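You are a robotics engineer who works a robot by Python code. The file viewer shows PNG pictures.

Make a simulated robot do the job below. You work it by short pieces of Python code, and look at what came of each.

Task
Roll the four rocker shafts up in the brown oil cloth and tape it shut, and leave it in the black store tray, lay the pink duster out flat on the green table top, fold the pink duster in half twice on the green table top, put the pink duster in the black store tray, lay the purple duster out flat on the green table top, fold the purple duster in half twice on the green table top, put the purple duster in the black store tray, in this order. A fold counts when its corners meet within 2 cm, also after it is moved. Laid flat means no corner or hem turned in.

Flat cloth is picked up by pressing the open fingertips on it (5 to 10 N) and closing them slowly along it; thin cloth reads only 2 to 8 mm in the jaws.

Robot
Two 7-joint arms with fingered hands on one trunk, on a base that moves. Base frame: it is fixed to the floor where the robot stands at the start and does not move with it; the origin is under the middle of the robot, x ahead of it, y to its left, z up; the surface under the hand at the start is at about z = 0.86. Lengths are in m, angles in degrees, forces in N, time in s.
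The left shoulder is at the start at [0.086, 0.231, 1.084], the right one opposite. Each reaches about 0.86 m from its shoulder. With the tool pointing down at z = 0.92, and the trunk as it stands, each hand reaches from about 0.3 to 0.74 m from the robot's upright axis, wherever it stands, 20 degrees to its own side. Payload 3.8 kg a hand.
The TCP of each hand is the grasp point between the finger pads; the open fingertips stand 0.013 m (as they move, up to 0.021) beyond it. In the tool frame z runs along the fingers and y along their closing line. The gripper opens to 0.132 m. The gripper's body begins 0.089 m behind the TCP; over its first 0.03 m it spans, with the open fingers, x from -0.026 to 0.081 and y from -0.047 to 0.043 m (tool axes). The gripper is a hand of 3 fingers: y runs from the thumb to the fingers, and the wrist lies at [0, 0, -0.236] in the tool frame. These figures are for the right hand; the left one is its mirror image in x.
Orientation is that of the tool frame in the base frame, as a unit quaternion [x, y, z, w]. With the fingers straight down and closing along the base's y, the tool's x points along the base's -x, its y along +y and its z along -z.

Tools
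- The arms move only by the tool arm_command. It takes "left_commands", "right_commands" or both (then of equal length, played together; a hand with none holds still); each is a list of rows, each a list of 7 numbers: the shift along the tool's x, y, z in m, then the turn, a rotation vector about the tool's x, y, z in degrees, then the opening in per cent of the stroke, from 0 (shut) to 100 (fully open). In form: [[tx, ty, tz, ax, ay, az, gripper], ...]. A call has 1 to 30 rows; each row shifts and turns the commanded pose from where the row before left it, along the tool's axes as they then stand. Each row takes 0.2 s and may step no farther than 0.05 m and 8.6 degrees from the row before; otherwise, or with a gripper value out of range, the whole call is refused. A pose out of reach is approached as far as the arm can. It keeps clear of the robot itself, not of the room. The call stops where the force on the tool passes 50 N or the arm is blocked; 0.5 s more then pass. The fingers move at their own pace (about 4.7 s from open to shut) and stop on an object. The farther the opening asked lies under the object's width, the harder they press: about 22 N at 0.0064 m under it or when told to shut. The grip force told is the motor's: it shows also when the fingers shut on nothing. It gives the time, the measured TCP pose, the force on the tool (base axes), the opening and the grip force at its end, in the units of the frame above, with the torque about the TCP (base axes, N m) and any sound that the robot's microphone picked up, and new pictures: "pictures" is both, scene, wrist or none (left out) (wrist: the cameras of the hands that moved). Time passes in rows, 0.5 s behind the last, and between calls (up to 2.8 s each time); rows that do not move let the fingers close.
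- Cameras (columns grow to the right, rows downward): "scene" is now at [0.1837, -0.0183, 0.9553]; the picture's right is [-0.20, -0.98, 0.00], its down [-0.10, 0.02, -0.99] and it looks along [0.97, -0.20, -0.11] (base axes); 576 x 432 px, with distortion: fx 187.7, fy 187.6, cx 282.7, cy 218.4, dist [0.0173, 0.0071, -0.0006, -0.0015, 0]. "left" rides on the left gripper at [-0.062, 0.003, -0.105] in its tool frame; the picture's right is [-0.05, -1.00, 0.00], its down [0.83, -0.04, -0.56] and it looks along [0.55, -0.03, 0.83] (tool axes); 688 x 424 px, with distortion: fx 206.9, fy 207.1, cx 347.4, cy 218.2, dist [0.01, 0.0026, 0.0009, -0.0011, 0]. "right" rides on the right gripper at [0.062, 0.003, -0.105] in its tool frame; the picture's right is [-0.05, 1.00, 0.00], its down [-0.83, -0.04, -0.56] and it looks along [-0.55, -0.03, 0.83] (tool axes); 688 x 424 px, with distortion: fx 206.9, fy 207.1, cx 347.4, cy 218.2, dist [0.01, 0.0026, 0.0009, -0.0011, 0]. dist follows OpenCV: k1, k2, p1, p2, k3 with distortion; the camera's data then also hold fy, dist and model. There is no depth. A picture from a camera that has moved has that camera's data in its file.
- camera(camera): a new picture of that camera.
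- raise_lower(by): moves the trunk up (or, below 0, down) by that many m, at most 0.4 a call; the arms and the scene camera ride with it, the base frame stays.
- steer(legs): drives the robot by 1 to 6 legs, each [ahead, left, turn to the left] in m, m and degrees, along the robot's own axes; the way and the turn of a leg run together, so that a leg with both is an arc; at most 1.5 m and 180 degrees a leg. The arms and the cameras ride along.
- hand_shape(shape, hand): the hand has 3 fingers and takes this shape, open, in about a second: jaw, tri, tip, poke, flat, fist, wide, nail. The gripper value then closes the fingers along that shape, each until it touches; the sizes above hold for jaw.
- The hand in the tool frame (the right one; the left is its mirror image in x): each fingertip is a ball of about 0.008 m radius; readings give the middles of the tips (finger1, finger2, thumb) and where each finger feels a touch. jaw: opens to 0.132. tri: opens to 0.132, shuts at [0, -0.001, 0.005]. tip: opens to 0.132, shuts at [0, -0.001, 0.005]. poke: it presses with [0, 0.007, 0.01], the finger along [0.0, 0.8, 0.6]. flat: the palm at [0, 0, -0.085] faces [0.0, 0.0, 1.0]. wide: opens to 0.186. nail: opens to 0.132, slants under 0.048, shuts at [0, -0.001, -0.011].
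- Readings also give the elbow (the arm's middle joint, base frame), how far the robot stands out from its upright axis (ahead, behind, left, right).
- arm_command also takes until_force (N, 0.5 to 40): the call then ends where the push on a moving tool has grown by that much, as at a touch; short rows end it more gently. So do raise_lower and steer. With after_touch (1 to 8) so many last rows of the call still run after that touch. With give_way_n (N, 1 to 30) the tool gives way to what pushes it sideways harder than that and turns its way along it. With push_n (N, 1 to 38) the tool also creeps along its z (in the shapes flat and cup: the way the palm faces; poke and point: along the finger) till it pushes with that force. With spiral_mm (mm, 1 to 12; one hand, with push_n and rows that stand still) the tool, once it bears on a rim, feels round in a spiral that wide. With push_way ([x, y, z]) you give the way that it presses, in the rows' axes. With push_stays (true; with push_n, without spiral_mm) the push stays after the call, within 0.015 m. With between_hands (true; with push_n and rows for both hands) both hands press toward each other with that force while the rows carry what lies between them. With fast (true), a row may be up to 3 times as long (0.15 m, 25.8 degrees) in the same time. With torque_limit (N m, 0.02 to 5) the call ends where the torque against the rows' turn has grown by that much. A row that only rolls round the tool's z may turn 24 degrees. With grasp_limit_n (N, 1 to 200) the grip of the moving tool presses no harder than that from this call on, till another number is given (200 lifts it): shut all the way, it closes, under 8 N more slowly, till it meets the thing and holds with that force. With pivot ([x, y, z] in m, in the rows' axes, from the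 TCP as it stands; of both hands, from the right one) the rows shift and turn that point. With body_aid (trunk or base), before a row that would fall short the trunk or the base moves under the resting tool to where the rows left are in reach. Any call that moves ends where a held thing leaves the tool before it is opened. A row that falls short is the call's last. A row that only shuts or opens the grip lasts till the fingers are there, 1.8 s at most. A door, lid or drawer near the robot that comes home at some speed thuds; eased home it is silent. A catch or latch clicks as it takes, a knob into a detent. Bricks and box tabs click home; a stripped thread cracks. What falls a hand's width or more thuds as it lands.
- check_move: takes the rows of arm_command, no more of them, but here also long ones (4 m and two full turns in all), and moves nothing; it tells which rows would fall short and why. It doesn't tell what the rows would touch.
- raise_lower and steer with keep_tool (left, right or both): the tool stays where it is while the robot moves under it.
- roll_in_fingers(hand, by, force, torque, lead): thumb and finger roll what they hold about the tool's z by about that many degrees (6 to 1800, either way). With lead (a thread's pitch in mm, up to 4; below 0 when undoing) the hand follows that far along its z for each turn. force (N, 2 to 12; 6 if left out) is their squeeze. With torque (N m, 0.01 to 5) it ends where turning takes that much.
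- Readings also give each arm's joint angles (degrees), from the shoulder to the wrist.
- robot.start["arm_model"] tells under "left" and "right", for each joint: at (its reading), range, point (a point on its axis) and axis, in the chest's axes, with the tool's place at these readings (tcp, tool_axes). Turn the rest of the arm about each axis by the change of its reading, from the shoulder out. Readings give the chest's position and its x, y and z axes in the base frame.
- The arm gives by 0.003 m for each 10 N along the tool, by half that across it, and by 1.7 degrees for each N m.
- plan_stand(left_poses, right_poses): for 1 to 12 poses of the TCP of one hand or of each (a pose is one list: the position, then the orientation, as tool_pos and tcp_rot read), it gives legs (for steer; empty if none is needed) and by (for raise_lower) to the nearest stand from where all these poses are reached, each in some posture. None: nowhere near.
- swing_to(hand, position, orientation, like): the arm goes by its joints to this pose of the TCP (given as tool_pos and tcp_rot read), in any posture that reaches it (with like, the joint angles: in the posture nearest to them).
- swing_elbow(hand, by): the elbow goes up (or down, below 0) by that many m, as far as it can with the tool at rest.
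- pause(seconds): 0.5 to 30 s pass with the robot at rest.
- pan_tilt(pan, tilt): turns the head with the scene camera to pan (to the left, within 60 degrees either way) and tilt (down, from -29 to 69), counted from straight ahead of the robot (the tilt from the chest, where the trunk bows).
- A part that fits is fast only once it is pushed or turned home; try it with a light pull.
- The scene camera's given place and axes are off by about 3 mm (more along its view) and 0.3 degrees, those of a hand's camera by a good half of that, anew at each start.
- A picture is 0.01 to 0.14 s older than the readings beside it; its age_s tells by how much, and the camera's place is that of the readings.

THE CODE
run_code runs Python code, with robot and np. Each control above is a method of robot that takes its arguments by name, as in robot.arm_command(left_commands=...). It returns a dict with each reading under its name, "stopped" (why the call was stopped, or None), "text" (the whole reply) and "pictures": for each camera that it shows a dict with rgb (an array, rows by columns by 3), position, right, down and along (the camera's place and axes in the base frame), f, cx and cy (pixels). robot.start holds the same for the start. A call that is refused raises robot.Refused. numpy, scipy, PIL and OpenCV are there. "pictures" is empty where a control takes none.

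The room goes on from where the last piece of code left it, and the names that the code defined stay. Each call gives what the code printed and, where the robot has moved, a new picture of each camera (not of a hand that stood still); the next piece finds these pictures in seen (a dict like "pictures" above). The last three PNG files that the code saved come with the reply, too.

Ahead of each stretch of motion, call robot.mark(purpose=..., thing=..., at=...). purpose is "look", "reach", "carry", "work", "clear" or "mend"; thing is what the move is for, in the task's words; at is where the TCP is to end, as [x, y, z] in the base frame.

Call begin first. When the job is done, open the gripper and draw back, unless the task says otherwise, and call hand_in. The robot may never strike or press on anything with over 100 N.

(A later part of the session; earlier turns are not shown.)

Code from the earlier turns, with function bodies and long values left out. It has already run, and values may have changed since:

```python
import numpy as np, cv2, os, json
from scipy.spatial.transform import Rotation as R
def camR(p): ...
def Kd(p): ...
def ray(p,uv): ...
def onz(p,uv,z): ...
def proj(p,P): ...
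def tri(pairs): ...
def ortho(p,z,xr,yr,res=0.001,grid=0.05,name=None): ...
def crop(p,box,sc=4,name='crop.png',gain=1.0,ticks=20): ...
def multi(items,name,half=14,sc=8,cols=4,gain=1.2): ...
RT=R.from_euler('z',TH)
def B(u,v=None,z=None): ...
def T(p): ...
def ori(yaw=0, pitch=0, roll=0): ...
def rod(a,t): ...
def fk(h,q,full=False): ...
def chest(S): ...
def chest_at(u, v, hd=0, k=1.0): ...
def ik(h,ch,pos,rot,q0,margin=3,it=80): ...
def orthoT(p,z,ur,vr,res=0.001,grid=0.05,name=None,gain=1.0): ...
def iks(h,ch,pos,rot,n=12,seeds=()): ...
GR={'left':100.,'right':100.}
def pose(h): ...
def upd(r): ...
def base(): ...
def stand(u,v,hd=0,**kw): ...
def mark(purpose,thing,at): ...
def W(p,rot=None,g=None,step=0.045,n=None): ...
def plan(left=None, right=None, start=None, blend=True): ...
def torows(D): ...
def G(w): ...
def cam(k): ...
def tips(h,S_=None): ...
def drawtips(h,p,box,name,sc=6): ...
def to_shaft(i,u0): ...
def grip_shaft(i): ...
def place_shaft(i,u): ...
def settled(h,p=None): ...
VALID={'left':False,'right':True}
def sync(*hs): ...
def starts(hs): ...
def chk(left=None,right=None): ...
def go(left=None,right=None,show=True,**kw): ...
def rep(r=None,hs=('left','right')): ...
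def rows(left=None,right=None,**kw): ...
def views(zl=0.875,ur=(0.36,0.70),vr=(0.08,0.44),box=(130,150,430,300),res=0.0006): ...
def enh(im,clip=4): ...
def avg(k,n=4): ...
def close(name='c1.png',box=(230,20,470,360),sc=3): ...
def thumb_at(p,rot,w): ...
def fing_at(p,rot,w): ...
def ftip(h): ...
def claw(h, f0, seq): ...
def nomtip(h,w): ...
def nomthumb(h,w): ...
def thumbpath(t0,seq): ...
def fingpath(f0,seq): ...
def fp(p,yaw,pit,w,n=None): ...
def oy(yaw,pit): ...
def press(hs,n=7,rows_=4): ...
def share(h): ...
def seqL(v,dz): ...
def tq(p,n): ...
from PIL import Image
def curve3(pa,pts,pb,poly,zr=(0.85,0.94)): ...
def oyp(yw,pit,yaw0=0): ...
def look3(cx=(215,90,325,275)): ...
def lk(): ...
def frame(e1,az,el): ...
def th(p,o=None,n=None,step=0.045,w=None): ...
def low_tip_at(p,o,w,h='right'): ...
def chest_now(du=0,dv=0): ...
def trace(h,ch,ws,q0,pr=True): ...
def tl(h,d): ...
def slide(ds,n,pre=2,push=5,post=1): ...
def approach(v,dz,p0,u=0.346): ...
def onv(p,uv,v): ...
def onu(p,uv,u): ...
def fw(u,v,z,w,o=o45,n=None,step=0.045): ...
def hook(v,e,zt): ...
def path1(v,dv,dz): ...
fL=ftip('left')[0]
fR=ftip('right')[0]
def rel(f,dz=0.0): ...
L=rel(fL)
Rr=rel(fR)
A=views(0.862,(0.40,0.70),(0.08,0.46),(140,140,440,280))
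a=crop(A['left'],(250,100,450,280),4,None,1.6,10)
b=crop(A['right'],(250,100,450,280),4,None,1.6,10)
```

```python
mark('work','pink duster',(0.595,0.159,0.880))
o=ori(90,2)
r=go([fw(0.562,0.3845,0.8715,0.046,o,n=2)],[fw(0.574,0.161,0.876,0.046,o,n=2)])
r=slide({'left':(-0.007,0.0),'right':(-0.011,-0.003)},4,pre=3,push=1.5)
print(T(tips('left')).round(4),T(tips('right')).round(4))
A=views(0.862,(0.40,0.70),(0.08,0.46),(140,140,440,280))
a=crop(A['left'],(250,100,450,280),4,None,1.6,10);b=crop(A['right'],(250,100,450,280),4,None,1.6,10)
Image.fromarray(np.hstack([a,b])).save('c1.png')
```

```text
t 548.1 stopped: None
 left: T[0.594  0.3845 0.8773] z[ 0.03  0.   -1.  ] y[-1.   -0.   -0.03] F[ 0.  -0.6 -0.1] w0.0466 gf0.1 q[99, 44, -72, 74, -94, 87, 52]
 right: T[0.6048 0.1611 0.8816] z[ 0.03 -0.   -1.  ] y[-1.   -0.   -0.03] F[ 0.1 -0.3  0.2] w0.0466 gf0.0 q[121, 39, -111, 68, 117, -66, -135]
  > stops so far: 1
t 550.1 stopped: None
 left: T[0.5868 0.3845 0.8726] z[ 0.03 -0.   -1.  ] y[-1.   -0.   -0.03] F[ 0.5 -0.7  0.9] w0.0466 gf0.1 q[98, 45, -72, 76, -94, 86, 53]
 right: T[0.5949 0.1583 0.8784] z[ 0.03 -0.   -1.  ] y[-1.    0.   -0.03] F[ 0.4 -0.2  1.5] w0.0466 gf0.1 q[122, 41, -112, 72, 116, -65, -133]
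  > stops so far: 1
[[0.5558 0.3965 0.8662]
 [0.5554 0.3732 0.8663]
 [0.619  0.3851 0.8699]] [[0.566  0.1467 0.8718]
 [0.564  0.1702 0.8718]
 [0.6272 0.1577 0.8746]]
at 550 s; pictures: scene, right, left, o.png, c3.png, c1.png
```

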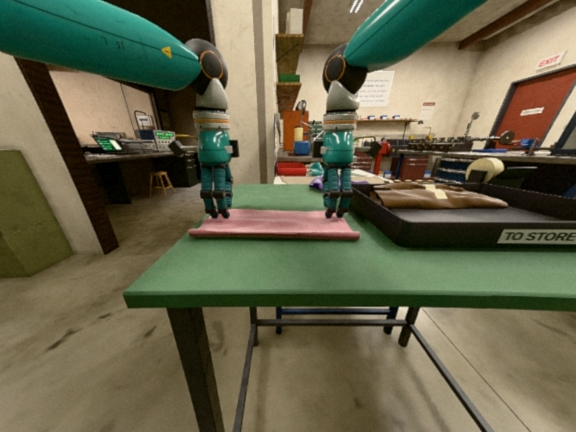

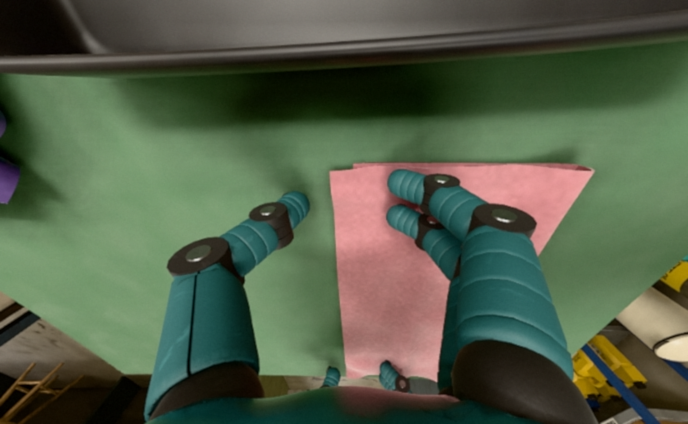

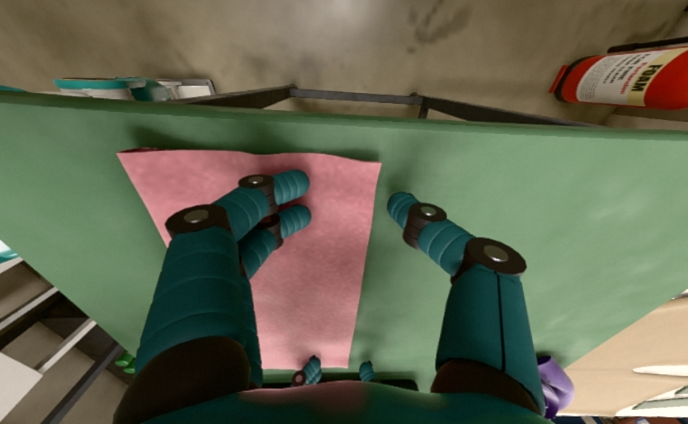

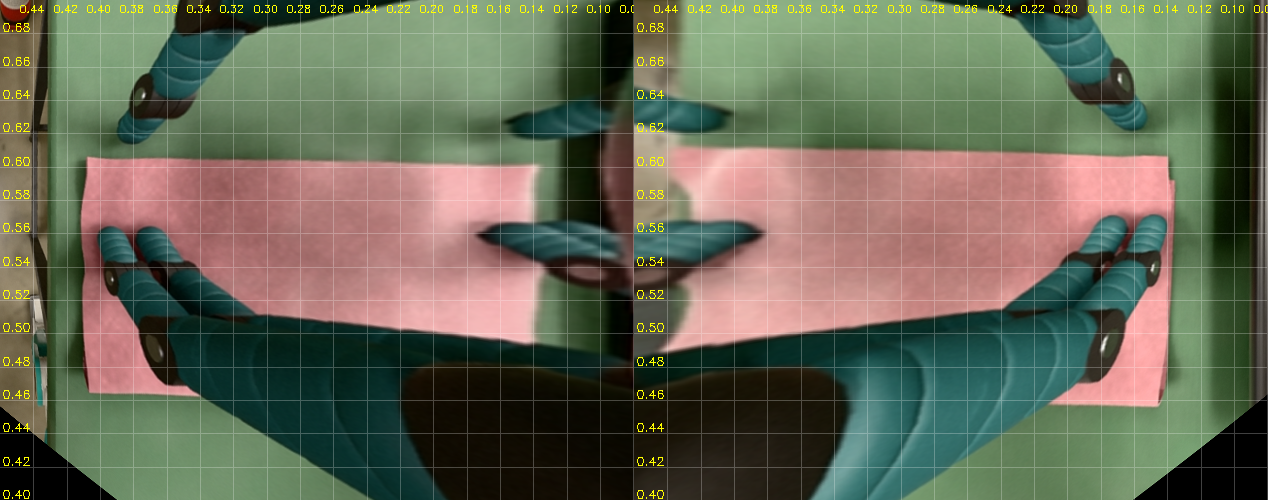

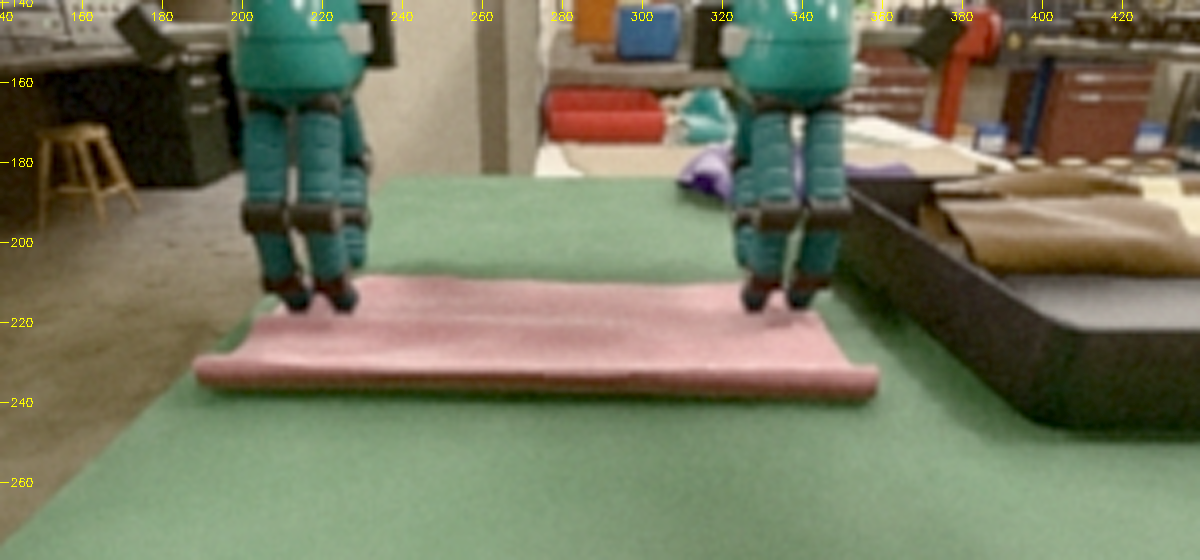

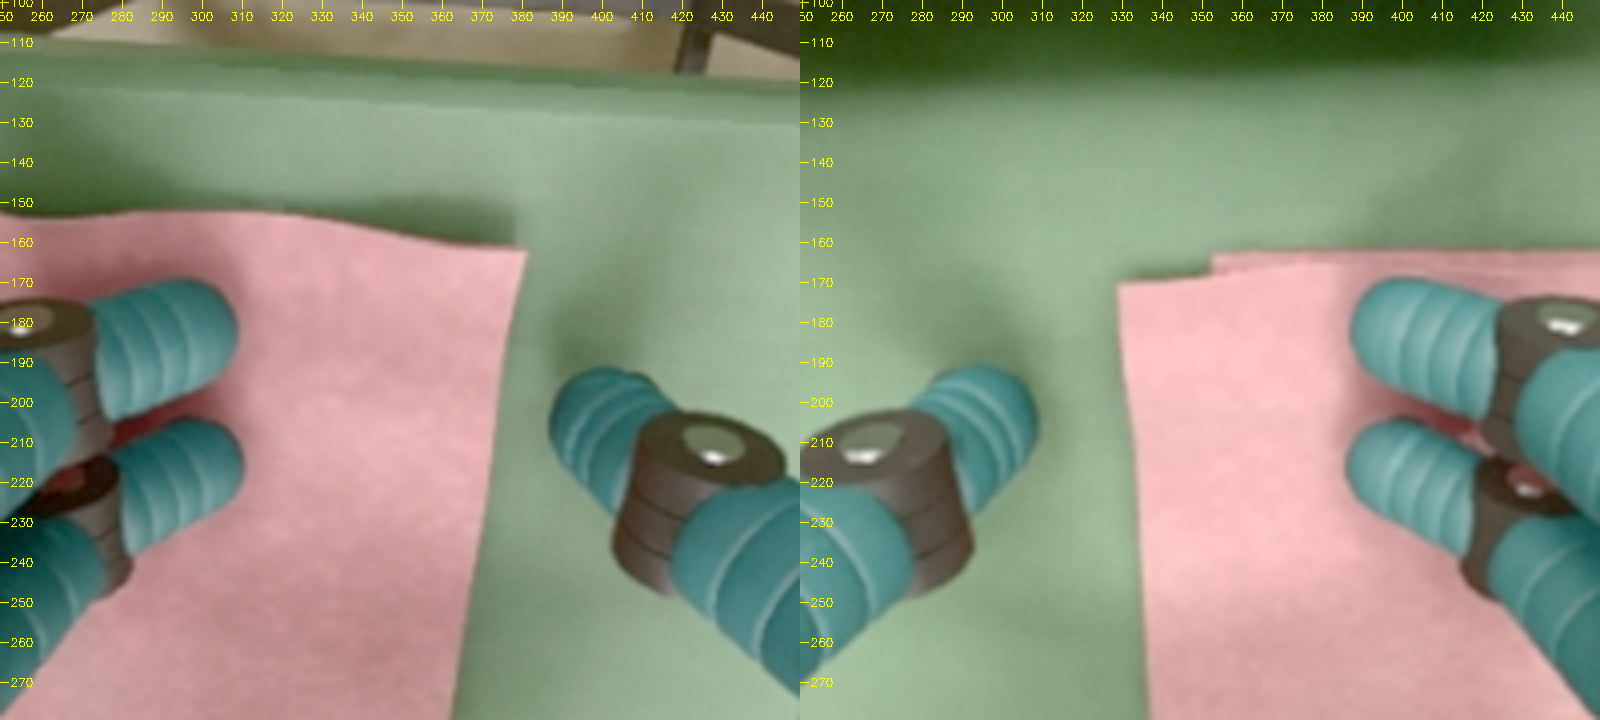

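```python
sync()
o=ori(90,-8);w=0.046
mark('mend','pink duster',(0.565,0.150,0.881))
def tw(u,v,z,w,o,n=None,step=0.045): return W(thumb_at((u,v,z),o,w),o,G(w),n=n,step=step)
Rr=[W(pose('right')[0]+[0,0,0.009],ori(90,-2),n=1),tw(0.604,0.149,0.879,w,o,n=2),tw(0.604,0.149,0.8705,w,o,n=2)]
r=go(None,Rr)
r=slide({'right':(-0.009,0)},4,pre=2,push=1.5)
print(T(tips('right')).round(4))
A=views(0.862,(0.40,0.70),(0.08,0.46),(140,140,440,280))
b=crop(A['right'],(250,100,450,280),6,'c1.png',1.6,10)
```

```text
t 551.3 stopped: None
 right: T[0.5724 0.1492 0.8798] z[-0.14  0.01 -0.99] y[-0.99 -0.    0.14] F[ 0.4 -0.6  2.2] w0.0462 gf0.1 q[119, 40, -108, 67, 122, -75, -139]
  > right_touch: [-, -, [-0.0018, -0.036, 0.0138]]
  > stops so far: 1
t 553.0 stopped: None
 right: T[0.5635 0.1491 0.8803] z[-0.13  0.01 -0.99] y[-0.99 -0.    0.13] F[ 0.4 -0.5 -0.1] w0.0462 gf0.1 q[119, 42, -108, 70, 121, -74, -137]
  > stops so far: 1
[[0.532  0.137  0.8783]
 [0.5319 0.1609 0.8791]
 [0.5946 0.1486 0.8712]]
at 553 s; pictures: scene, right, o.png, c3.png, c1.png
```

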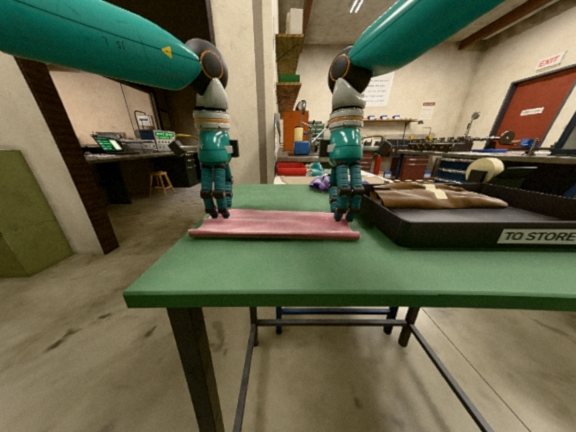

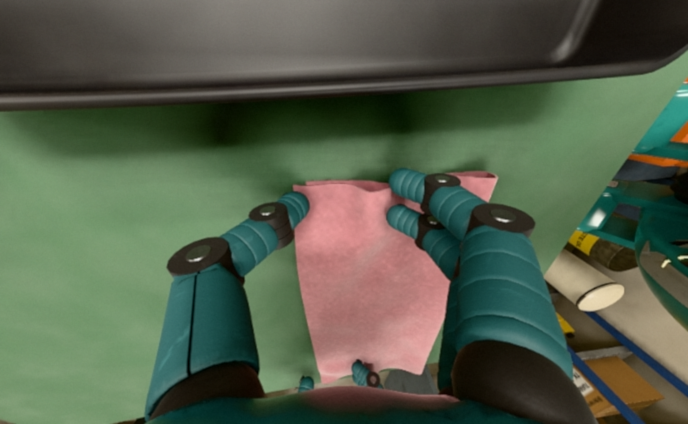

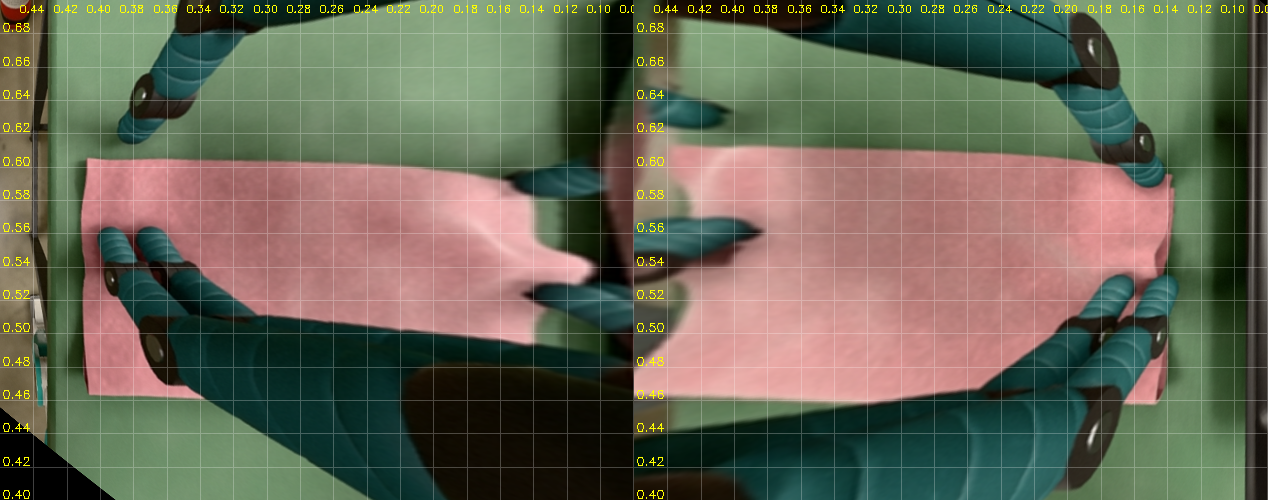

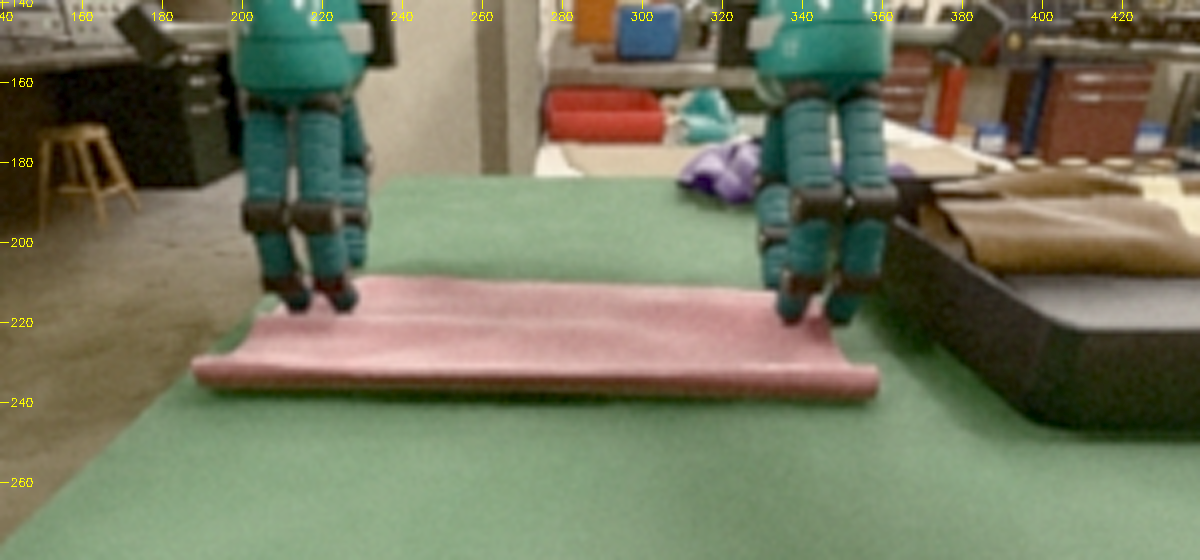

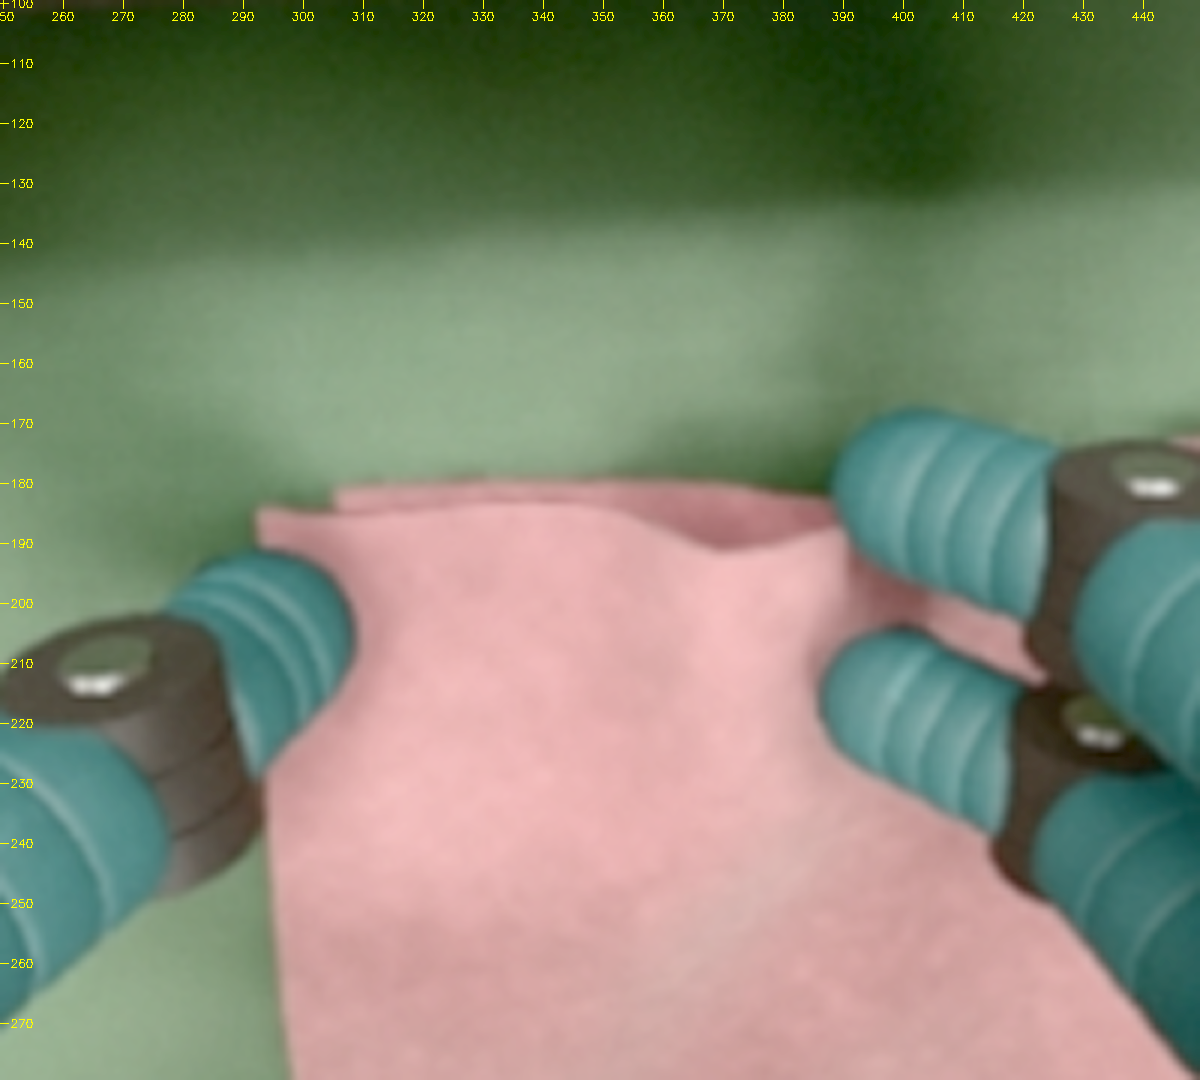

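```python
sync()
mark('reach','pink duster',(0.532,0.272,0.895))
o0=ori(0,0)*R.from_euler('x',0.5,degrees=True)
print((RT.inv()*o0).apply([0,-0.069,0.004]),(RT.inv()*o0).apply([0,0.068,0.005]))
L=[W(pose('left')[0]+[0,0,0.022],None,G(0.06),n=2),W((0.532,0.272,0.897),o0,G(0.118),n=12)]
Rr=[W(pose('right')[0]+[0,0,0.03],None,G(0.046),n=2),W((0.50,0.09,0.97),ori(90,0),G(0.046),n=5)]
Rr=[Rr[0],Rr[1],W(None,None,None,n=7)]
if chk(L,Rr): r=go(L,Rr)
A=views(0.862,(0.40,0.70),(0.08,0.46),(140,140,440,280))
```

```text
[-1.91600195e-18 -6.90322788e-02 -3.39771674e-03] [ 1.88618138e-18  6.79537781e-02 -5.59321403e-03]
14 ['every row is in reach']
t 556.3 stopped: None
 left: T[0.5319 0.2721 0.8956] z[ 0.01 -0.01 -1.  ] y[ 0.    1.   -0.01] F[-0.1 -0.6 -0.2] w0.1188 gf0.0 q[104, 34, -72, 80, -92, 89, -22]
 right: T[0.5006 0.0904 0.9705] z[-0.01  0.   -1.  ] y[-1.   -0.    0.01] F[ 0.2 -0.3  0. ] w0.0466 gf0.1 q[133, 63, -111, 100, 116, -71, -126]
  > stops so far: 1
at 556 s; pictures: scene, right, left, o.png, c3.png
```

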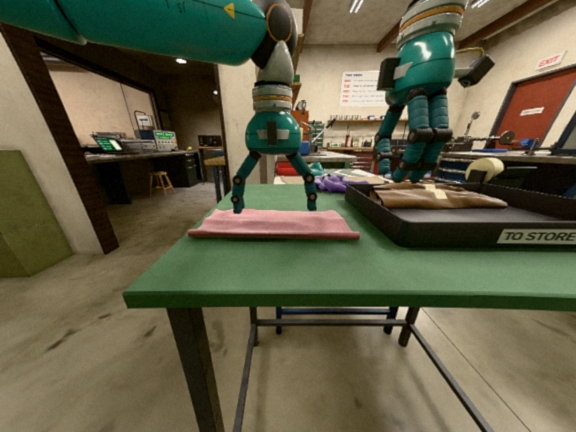

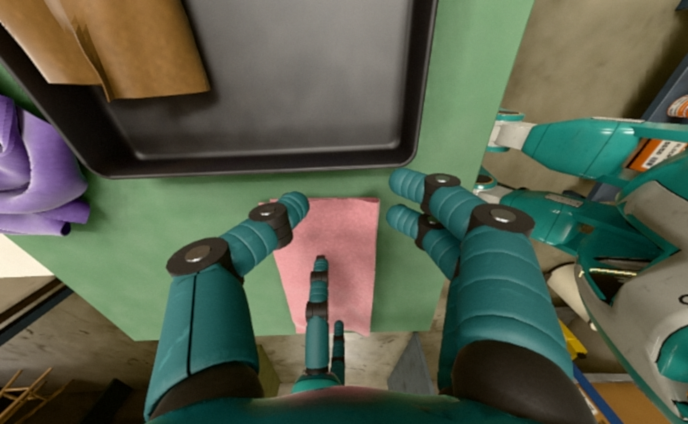

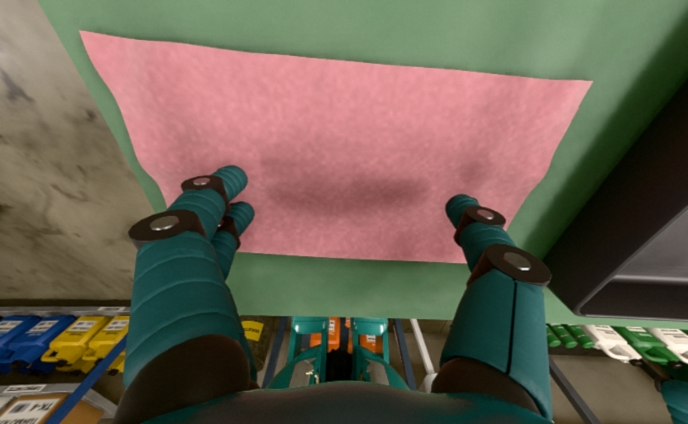

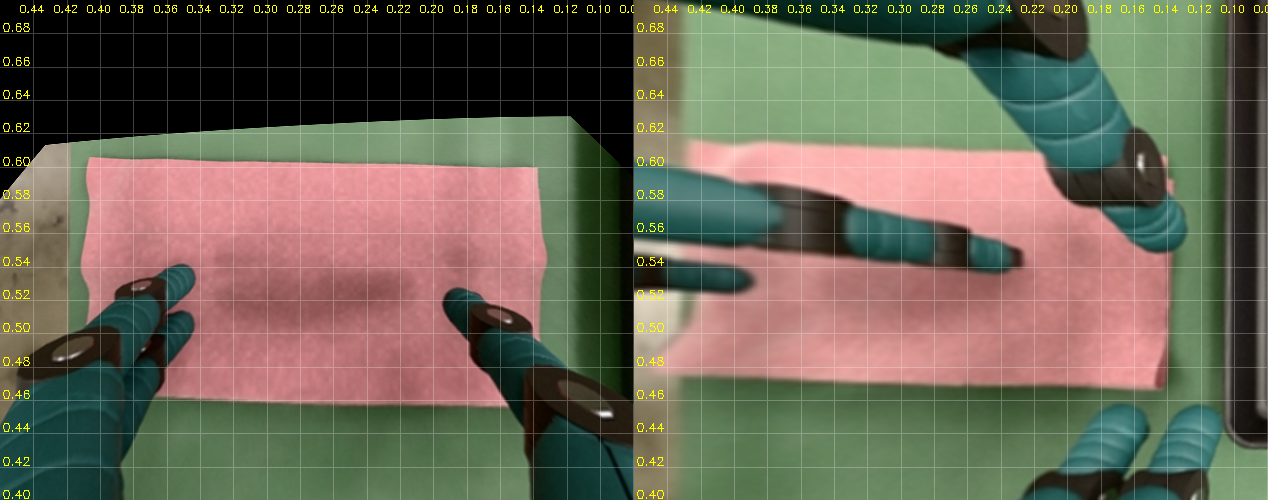

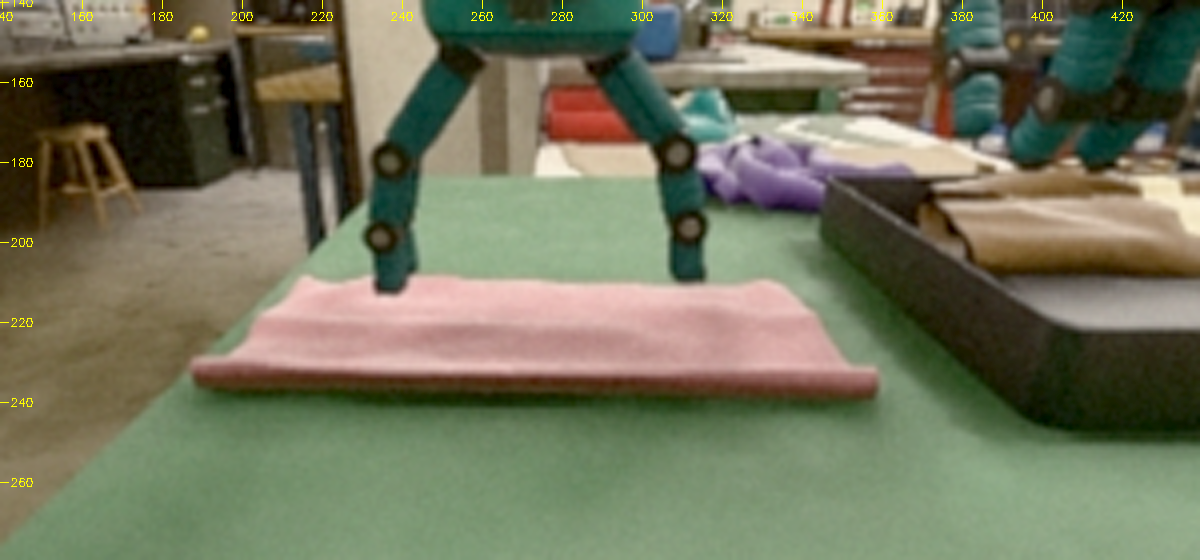

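```python
o0=ori(0,0)*R.from_euler('x',-0.8,degrees=True)
mark('work','pink duster',(0.463,0.266,0.872))
r=go([W((0.532,0.272,0.882),o0,None,n=2),W((0.532,0.272,0.8735),o0,None,step=0.005)])
g=GR['left'];z=[0,0,0,0,0,0,g]
r=rows(left=[z]*3+[[0,0,0,0,0,-a,g] for a in [4,7]+[7.75]*9+[7,3.75]]+[z],push_n=5)
print(share('left'))
A=views(0.862,(0.30,0.70),(0.08,0.46),(140,140,440,300))
```

```text
t 557.4 stopped: None
 left: T[0.5326 0.2719 0.8726] z[ 0.01  0.01 -1.  ] y[0.   1.   0.01] F[-0.1 -0.2  0. ] w0.1188 gf0.2 q[102, 33, -74, 79, -93, 88, -22]
  > stops so far: 1
t 561.0 stopped: None
 left: T[0.5325 0.273  0.8701] z[ 0.    0.01 -1.  ] y[-1.   -0.02 -0.  ] F[0.1 0.8 4.3] w0.1184 gf0.1 q[101, 32, -72, 78, -95, 90, 68]
  > stops so far: 1
(0.0686, 0.0014, 4.3)
at 561 s; pictures: scene, left, o.png, c3.png
```

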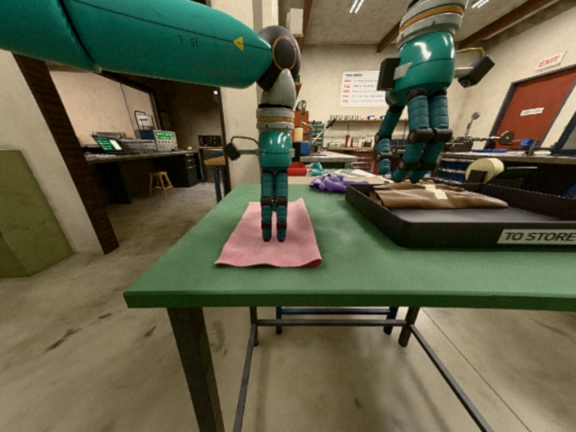

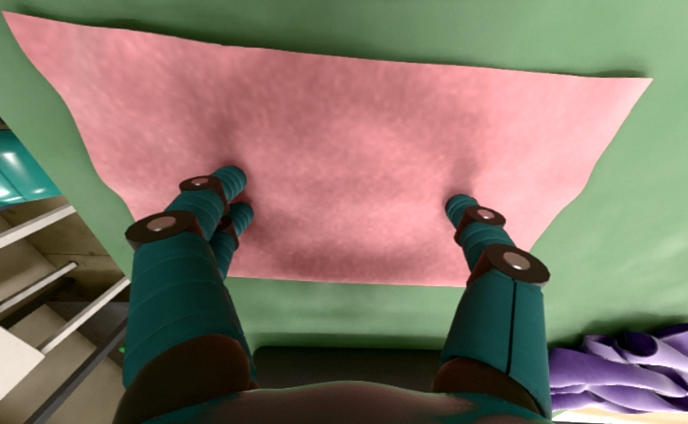

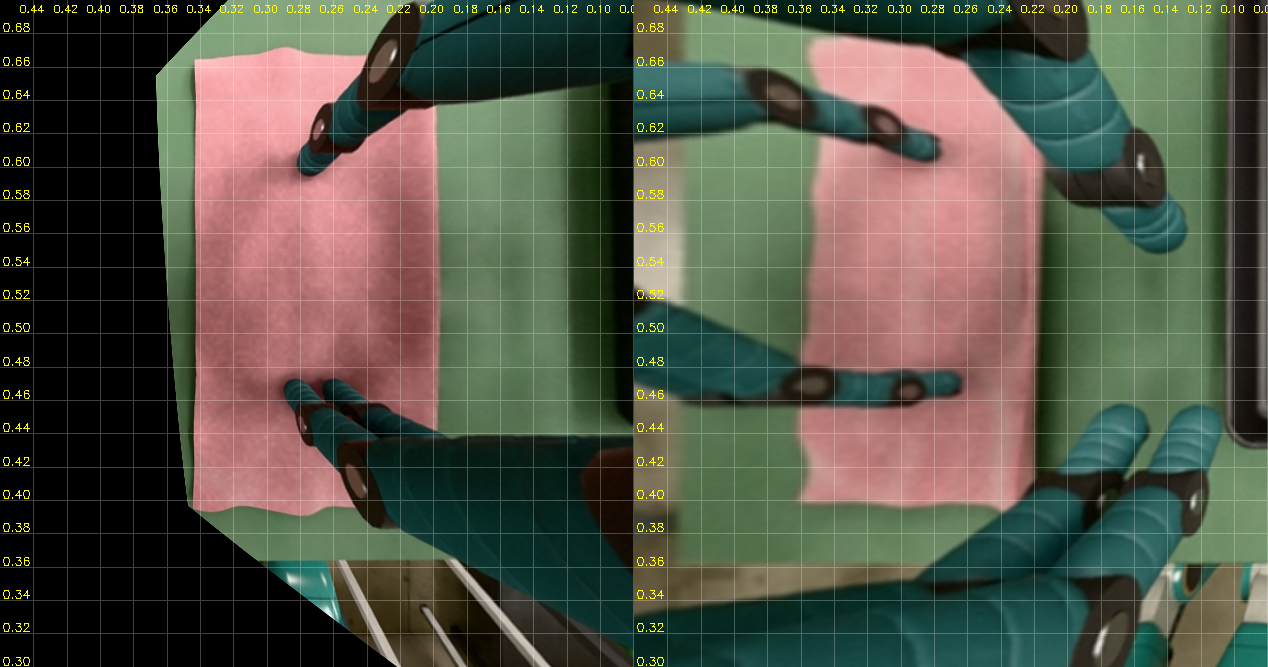

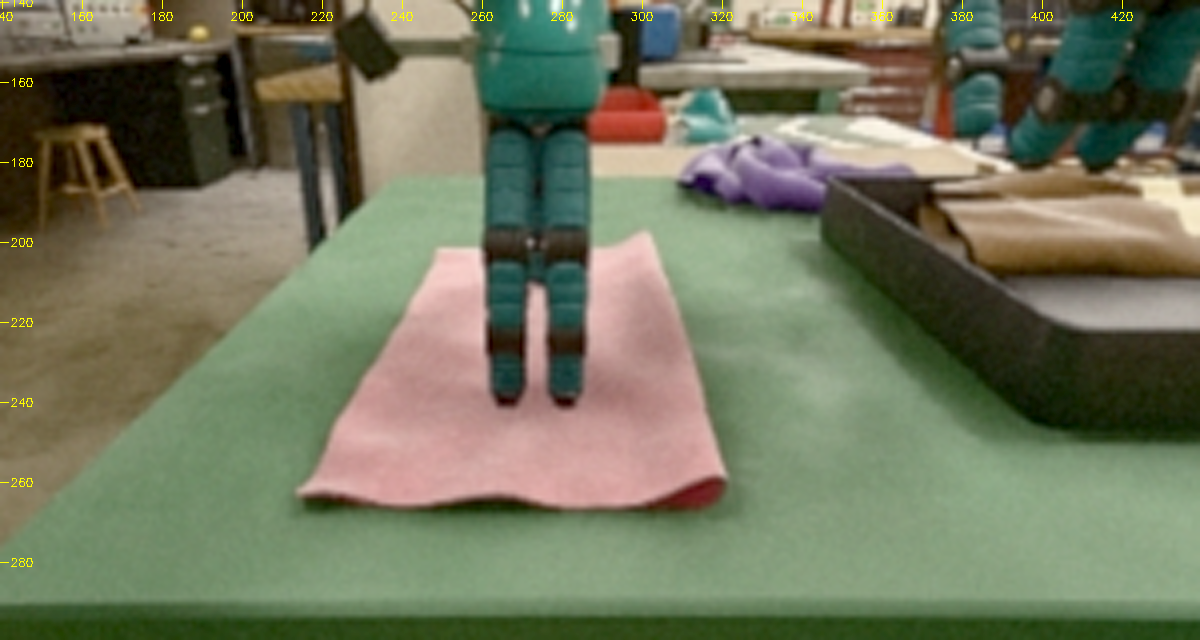

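```python
r=slide({'left':(-0.059,-0.005)},6,pre=0,push=5)
sync('left')
mark('reach','pink duster',(0.352,0.318,0.90))
p=pose('left')[0]
L=[W(p+[0,0,0.025],None,G(0.122),n=2),W((0.468,0.318,0.905),ori(90,5),G(0.066),n=5)]
Rr=[W((0.495,0.11,0.96),None,G(0.066),n=2),W((0.468,0.205,0.909),ori(90,5),G(0.066),n=5)]
if chk(L,Rr): r=go(L,Rr)
r=stand(-0.113,0.264);VALID['left']=VALID['right']=False;rep(r)
A=views(0.860,(0.28,0.66),(0.12,0.42),(180,170,400,300))
```

```text
t 562.7 stopped: None
 left: T[0.4741 0.267  0.8707] z[-0.    0.01 -1.  ] y[-1.   -0.02  0.  ] F[1.2 0.1 4.3] w0.1177 gf0.1 q[100, 35, -72, 93, -95, 91, 80]
  > stops so far: 1
7 ['every row is in reach']
t 564.6 stopped: None
 left: T[0.4672 0.3184 0.9037] z[ 0.1  0.  -1. ] y[-1.   0.  -0.1] F[-0.4 -0.9 -0.1] w0.0692 gf0.8 q[99, 46, -69, 107, -97, 91, 82]
 right: T[0.4685 0.2054 0.9096] z[ 0.08 -0.   -1.  ] y[-1.    0.   -0.08] F[ 0.3 -0.7  0.1] w0.0651 gf0.1 q[132, 47, -111, 106, 106, -60, -102]
  > stops so far: 1
base (array([-0.1188,  0.264 ]), np.float64(-0.2))
t 566.4 stopped: None
 left: T[0.3476 0.3195 0.9031] z[ 0.09  0.   -1.  ] y[-1.   -0.   -0.09] F[-0.1 -0.5  0. ] w0.0655 gf0.2 q[99, 46, -69, 107, -96, 91, 82]
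 right: T[0.3492 0.2062 0.9093] z[ 0.08 -0.   -1.  ] y[-1.    0.   -0.08] F[ 0.4 -0.5  0. ] w0.0651 gf0.1 q[132, 47, -111, 106, 106, -60, -103]
  > stops so far: 1
at 566 s; pictures: scene, right, left, o.png, c3.png
```

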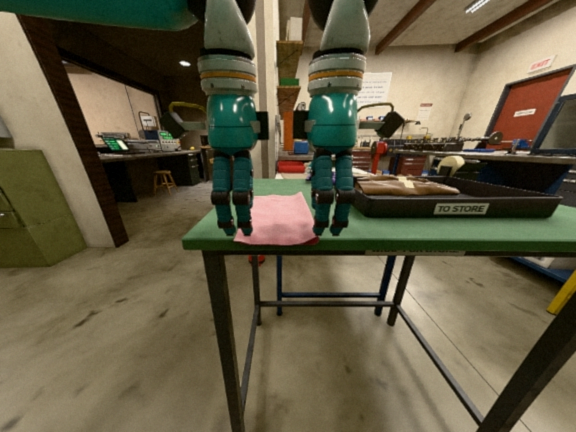

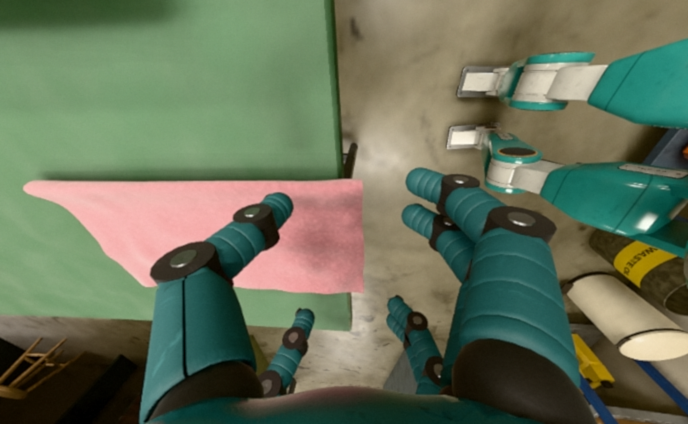

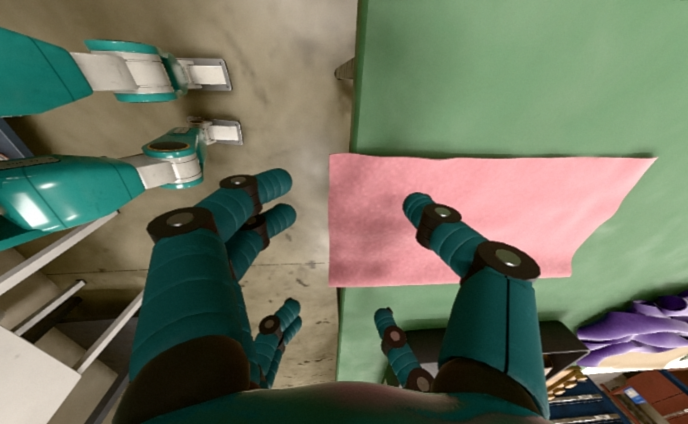

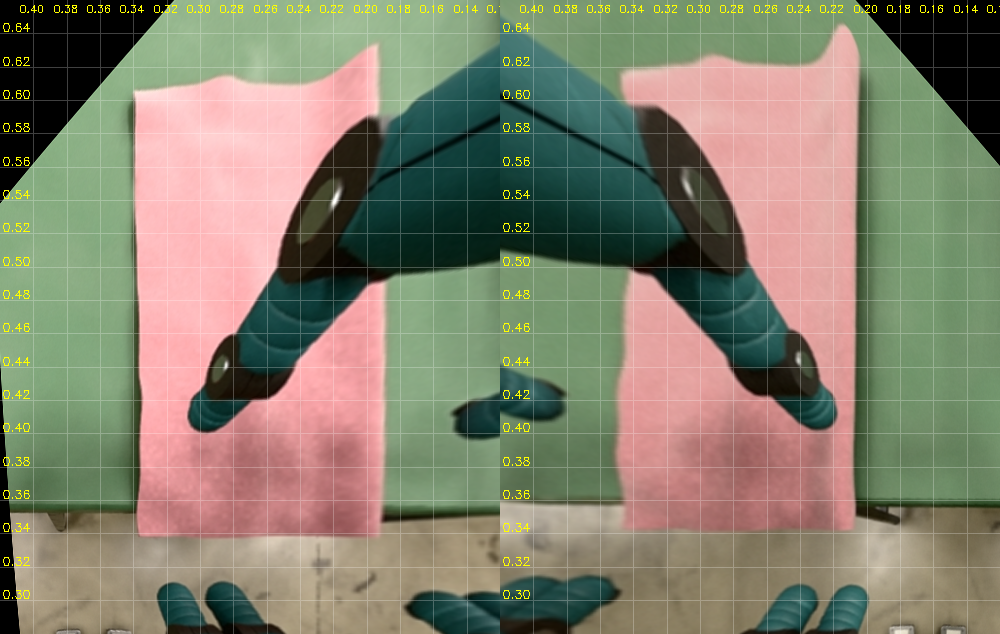

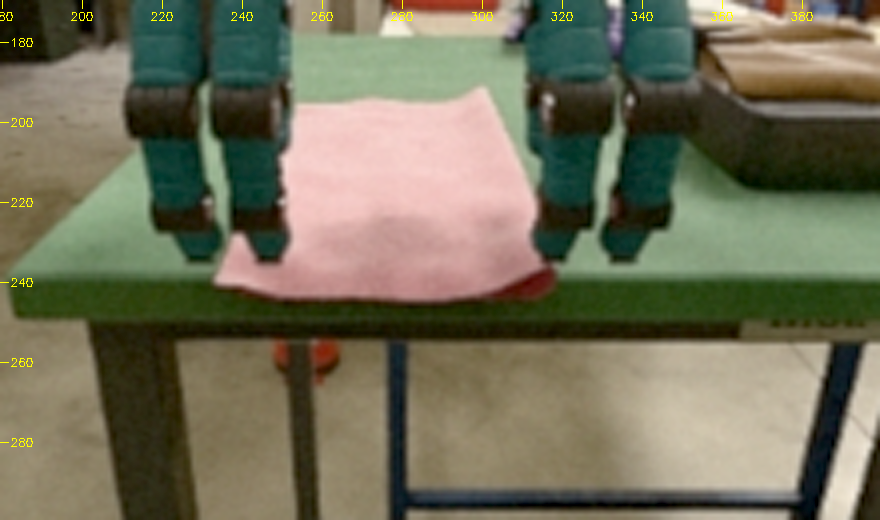

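```python
def hook2(v,e,zt,roll,fin=-0.005):
    o=ori(90,45,roll)
    return [fw(e-0.036,v,zt-0.012,0.066,o,n=5),fw(e-0.024,v,zt-0.031,0.066,o,n=2),fw(e-0.0105,v,zt-0.027,0.056,o,n=2),
            fw(e-0.0105,v,zt-0.004,0.03,o,n=5),fw(e+fin,v,zt+0.009,0.006,o,n=4),W(None,None,0,n=3)]
L=hook2(0.314,0.3555,0.8565,-3);Rr=hook2(0.219,0.3595,0.8605,3)
mark('reach','pink duster',L[-2]['p'])
if chk(L,Rr): r=go(L[:3],Rr[:3])
A={k:avg(k,2) for k in('scene','left','right')}
a=crop(A['left'],(260,110,420,270),5,None,1.6,10);b=crop(A['right'],(275,110,435,270),5,None,1.6,10)
Image.fromarray(np.hstack([a,b])).save('c1.png');crop(A['scene'],(170,190,400,290),6,'c3.png',1.4,10);print(T(tips('left')).round(4),T(tips('right')).round(4))
```

```text
22 ['every row is in reach']
t 568.8 stopped: None
 left: T[0.366  0.3157 0.859 ] z[ 0.71 -0.04 -0.71] y[-0.71 -0.04 -0.7 ] F[-0.  -0.3 -0.3] w0.0533 gf0.2 q[92, 45, -86, 128, -151, 91, 109]
 right: T[0.37   0.2176 0.8628] z[ 0.71  0.04 -0.71] y[-0.71  0.03 -0.71] F[ 0.2 -0.9  0.1] w0.0529 gf0.1 q[128, 36, -122, 126, 38, -70, -40]
  > stops so far: 1
[[0.3458 0.3261 0.8294]
 [0.3445 0.3027 0.831 ]
 [0.3942 0.3172 0.8813]] [[0.3489 0.2072 0.8335]
 [0.3482 0.2309 0.8354]
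 [0.3979 0.2168 0.884 ]]
at 569 s; pictures: scene, right, left, c1.png, c3.png
```

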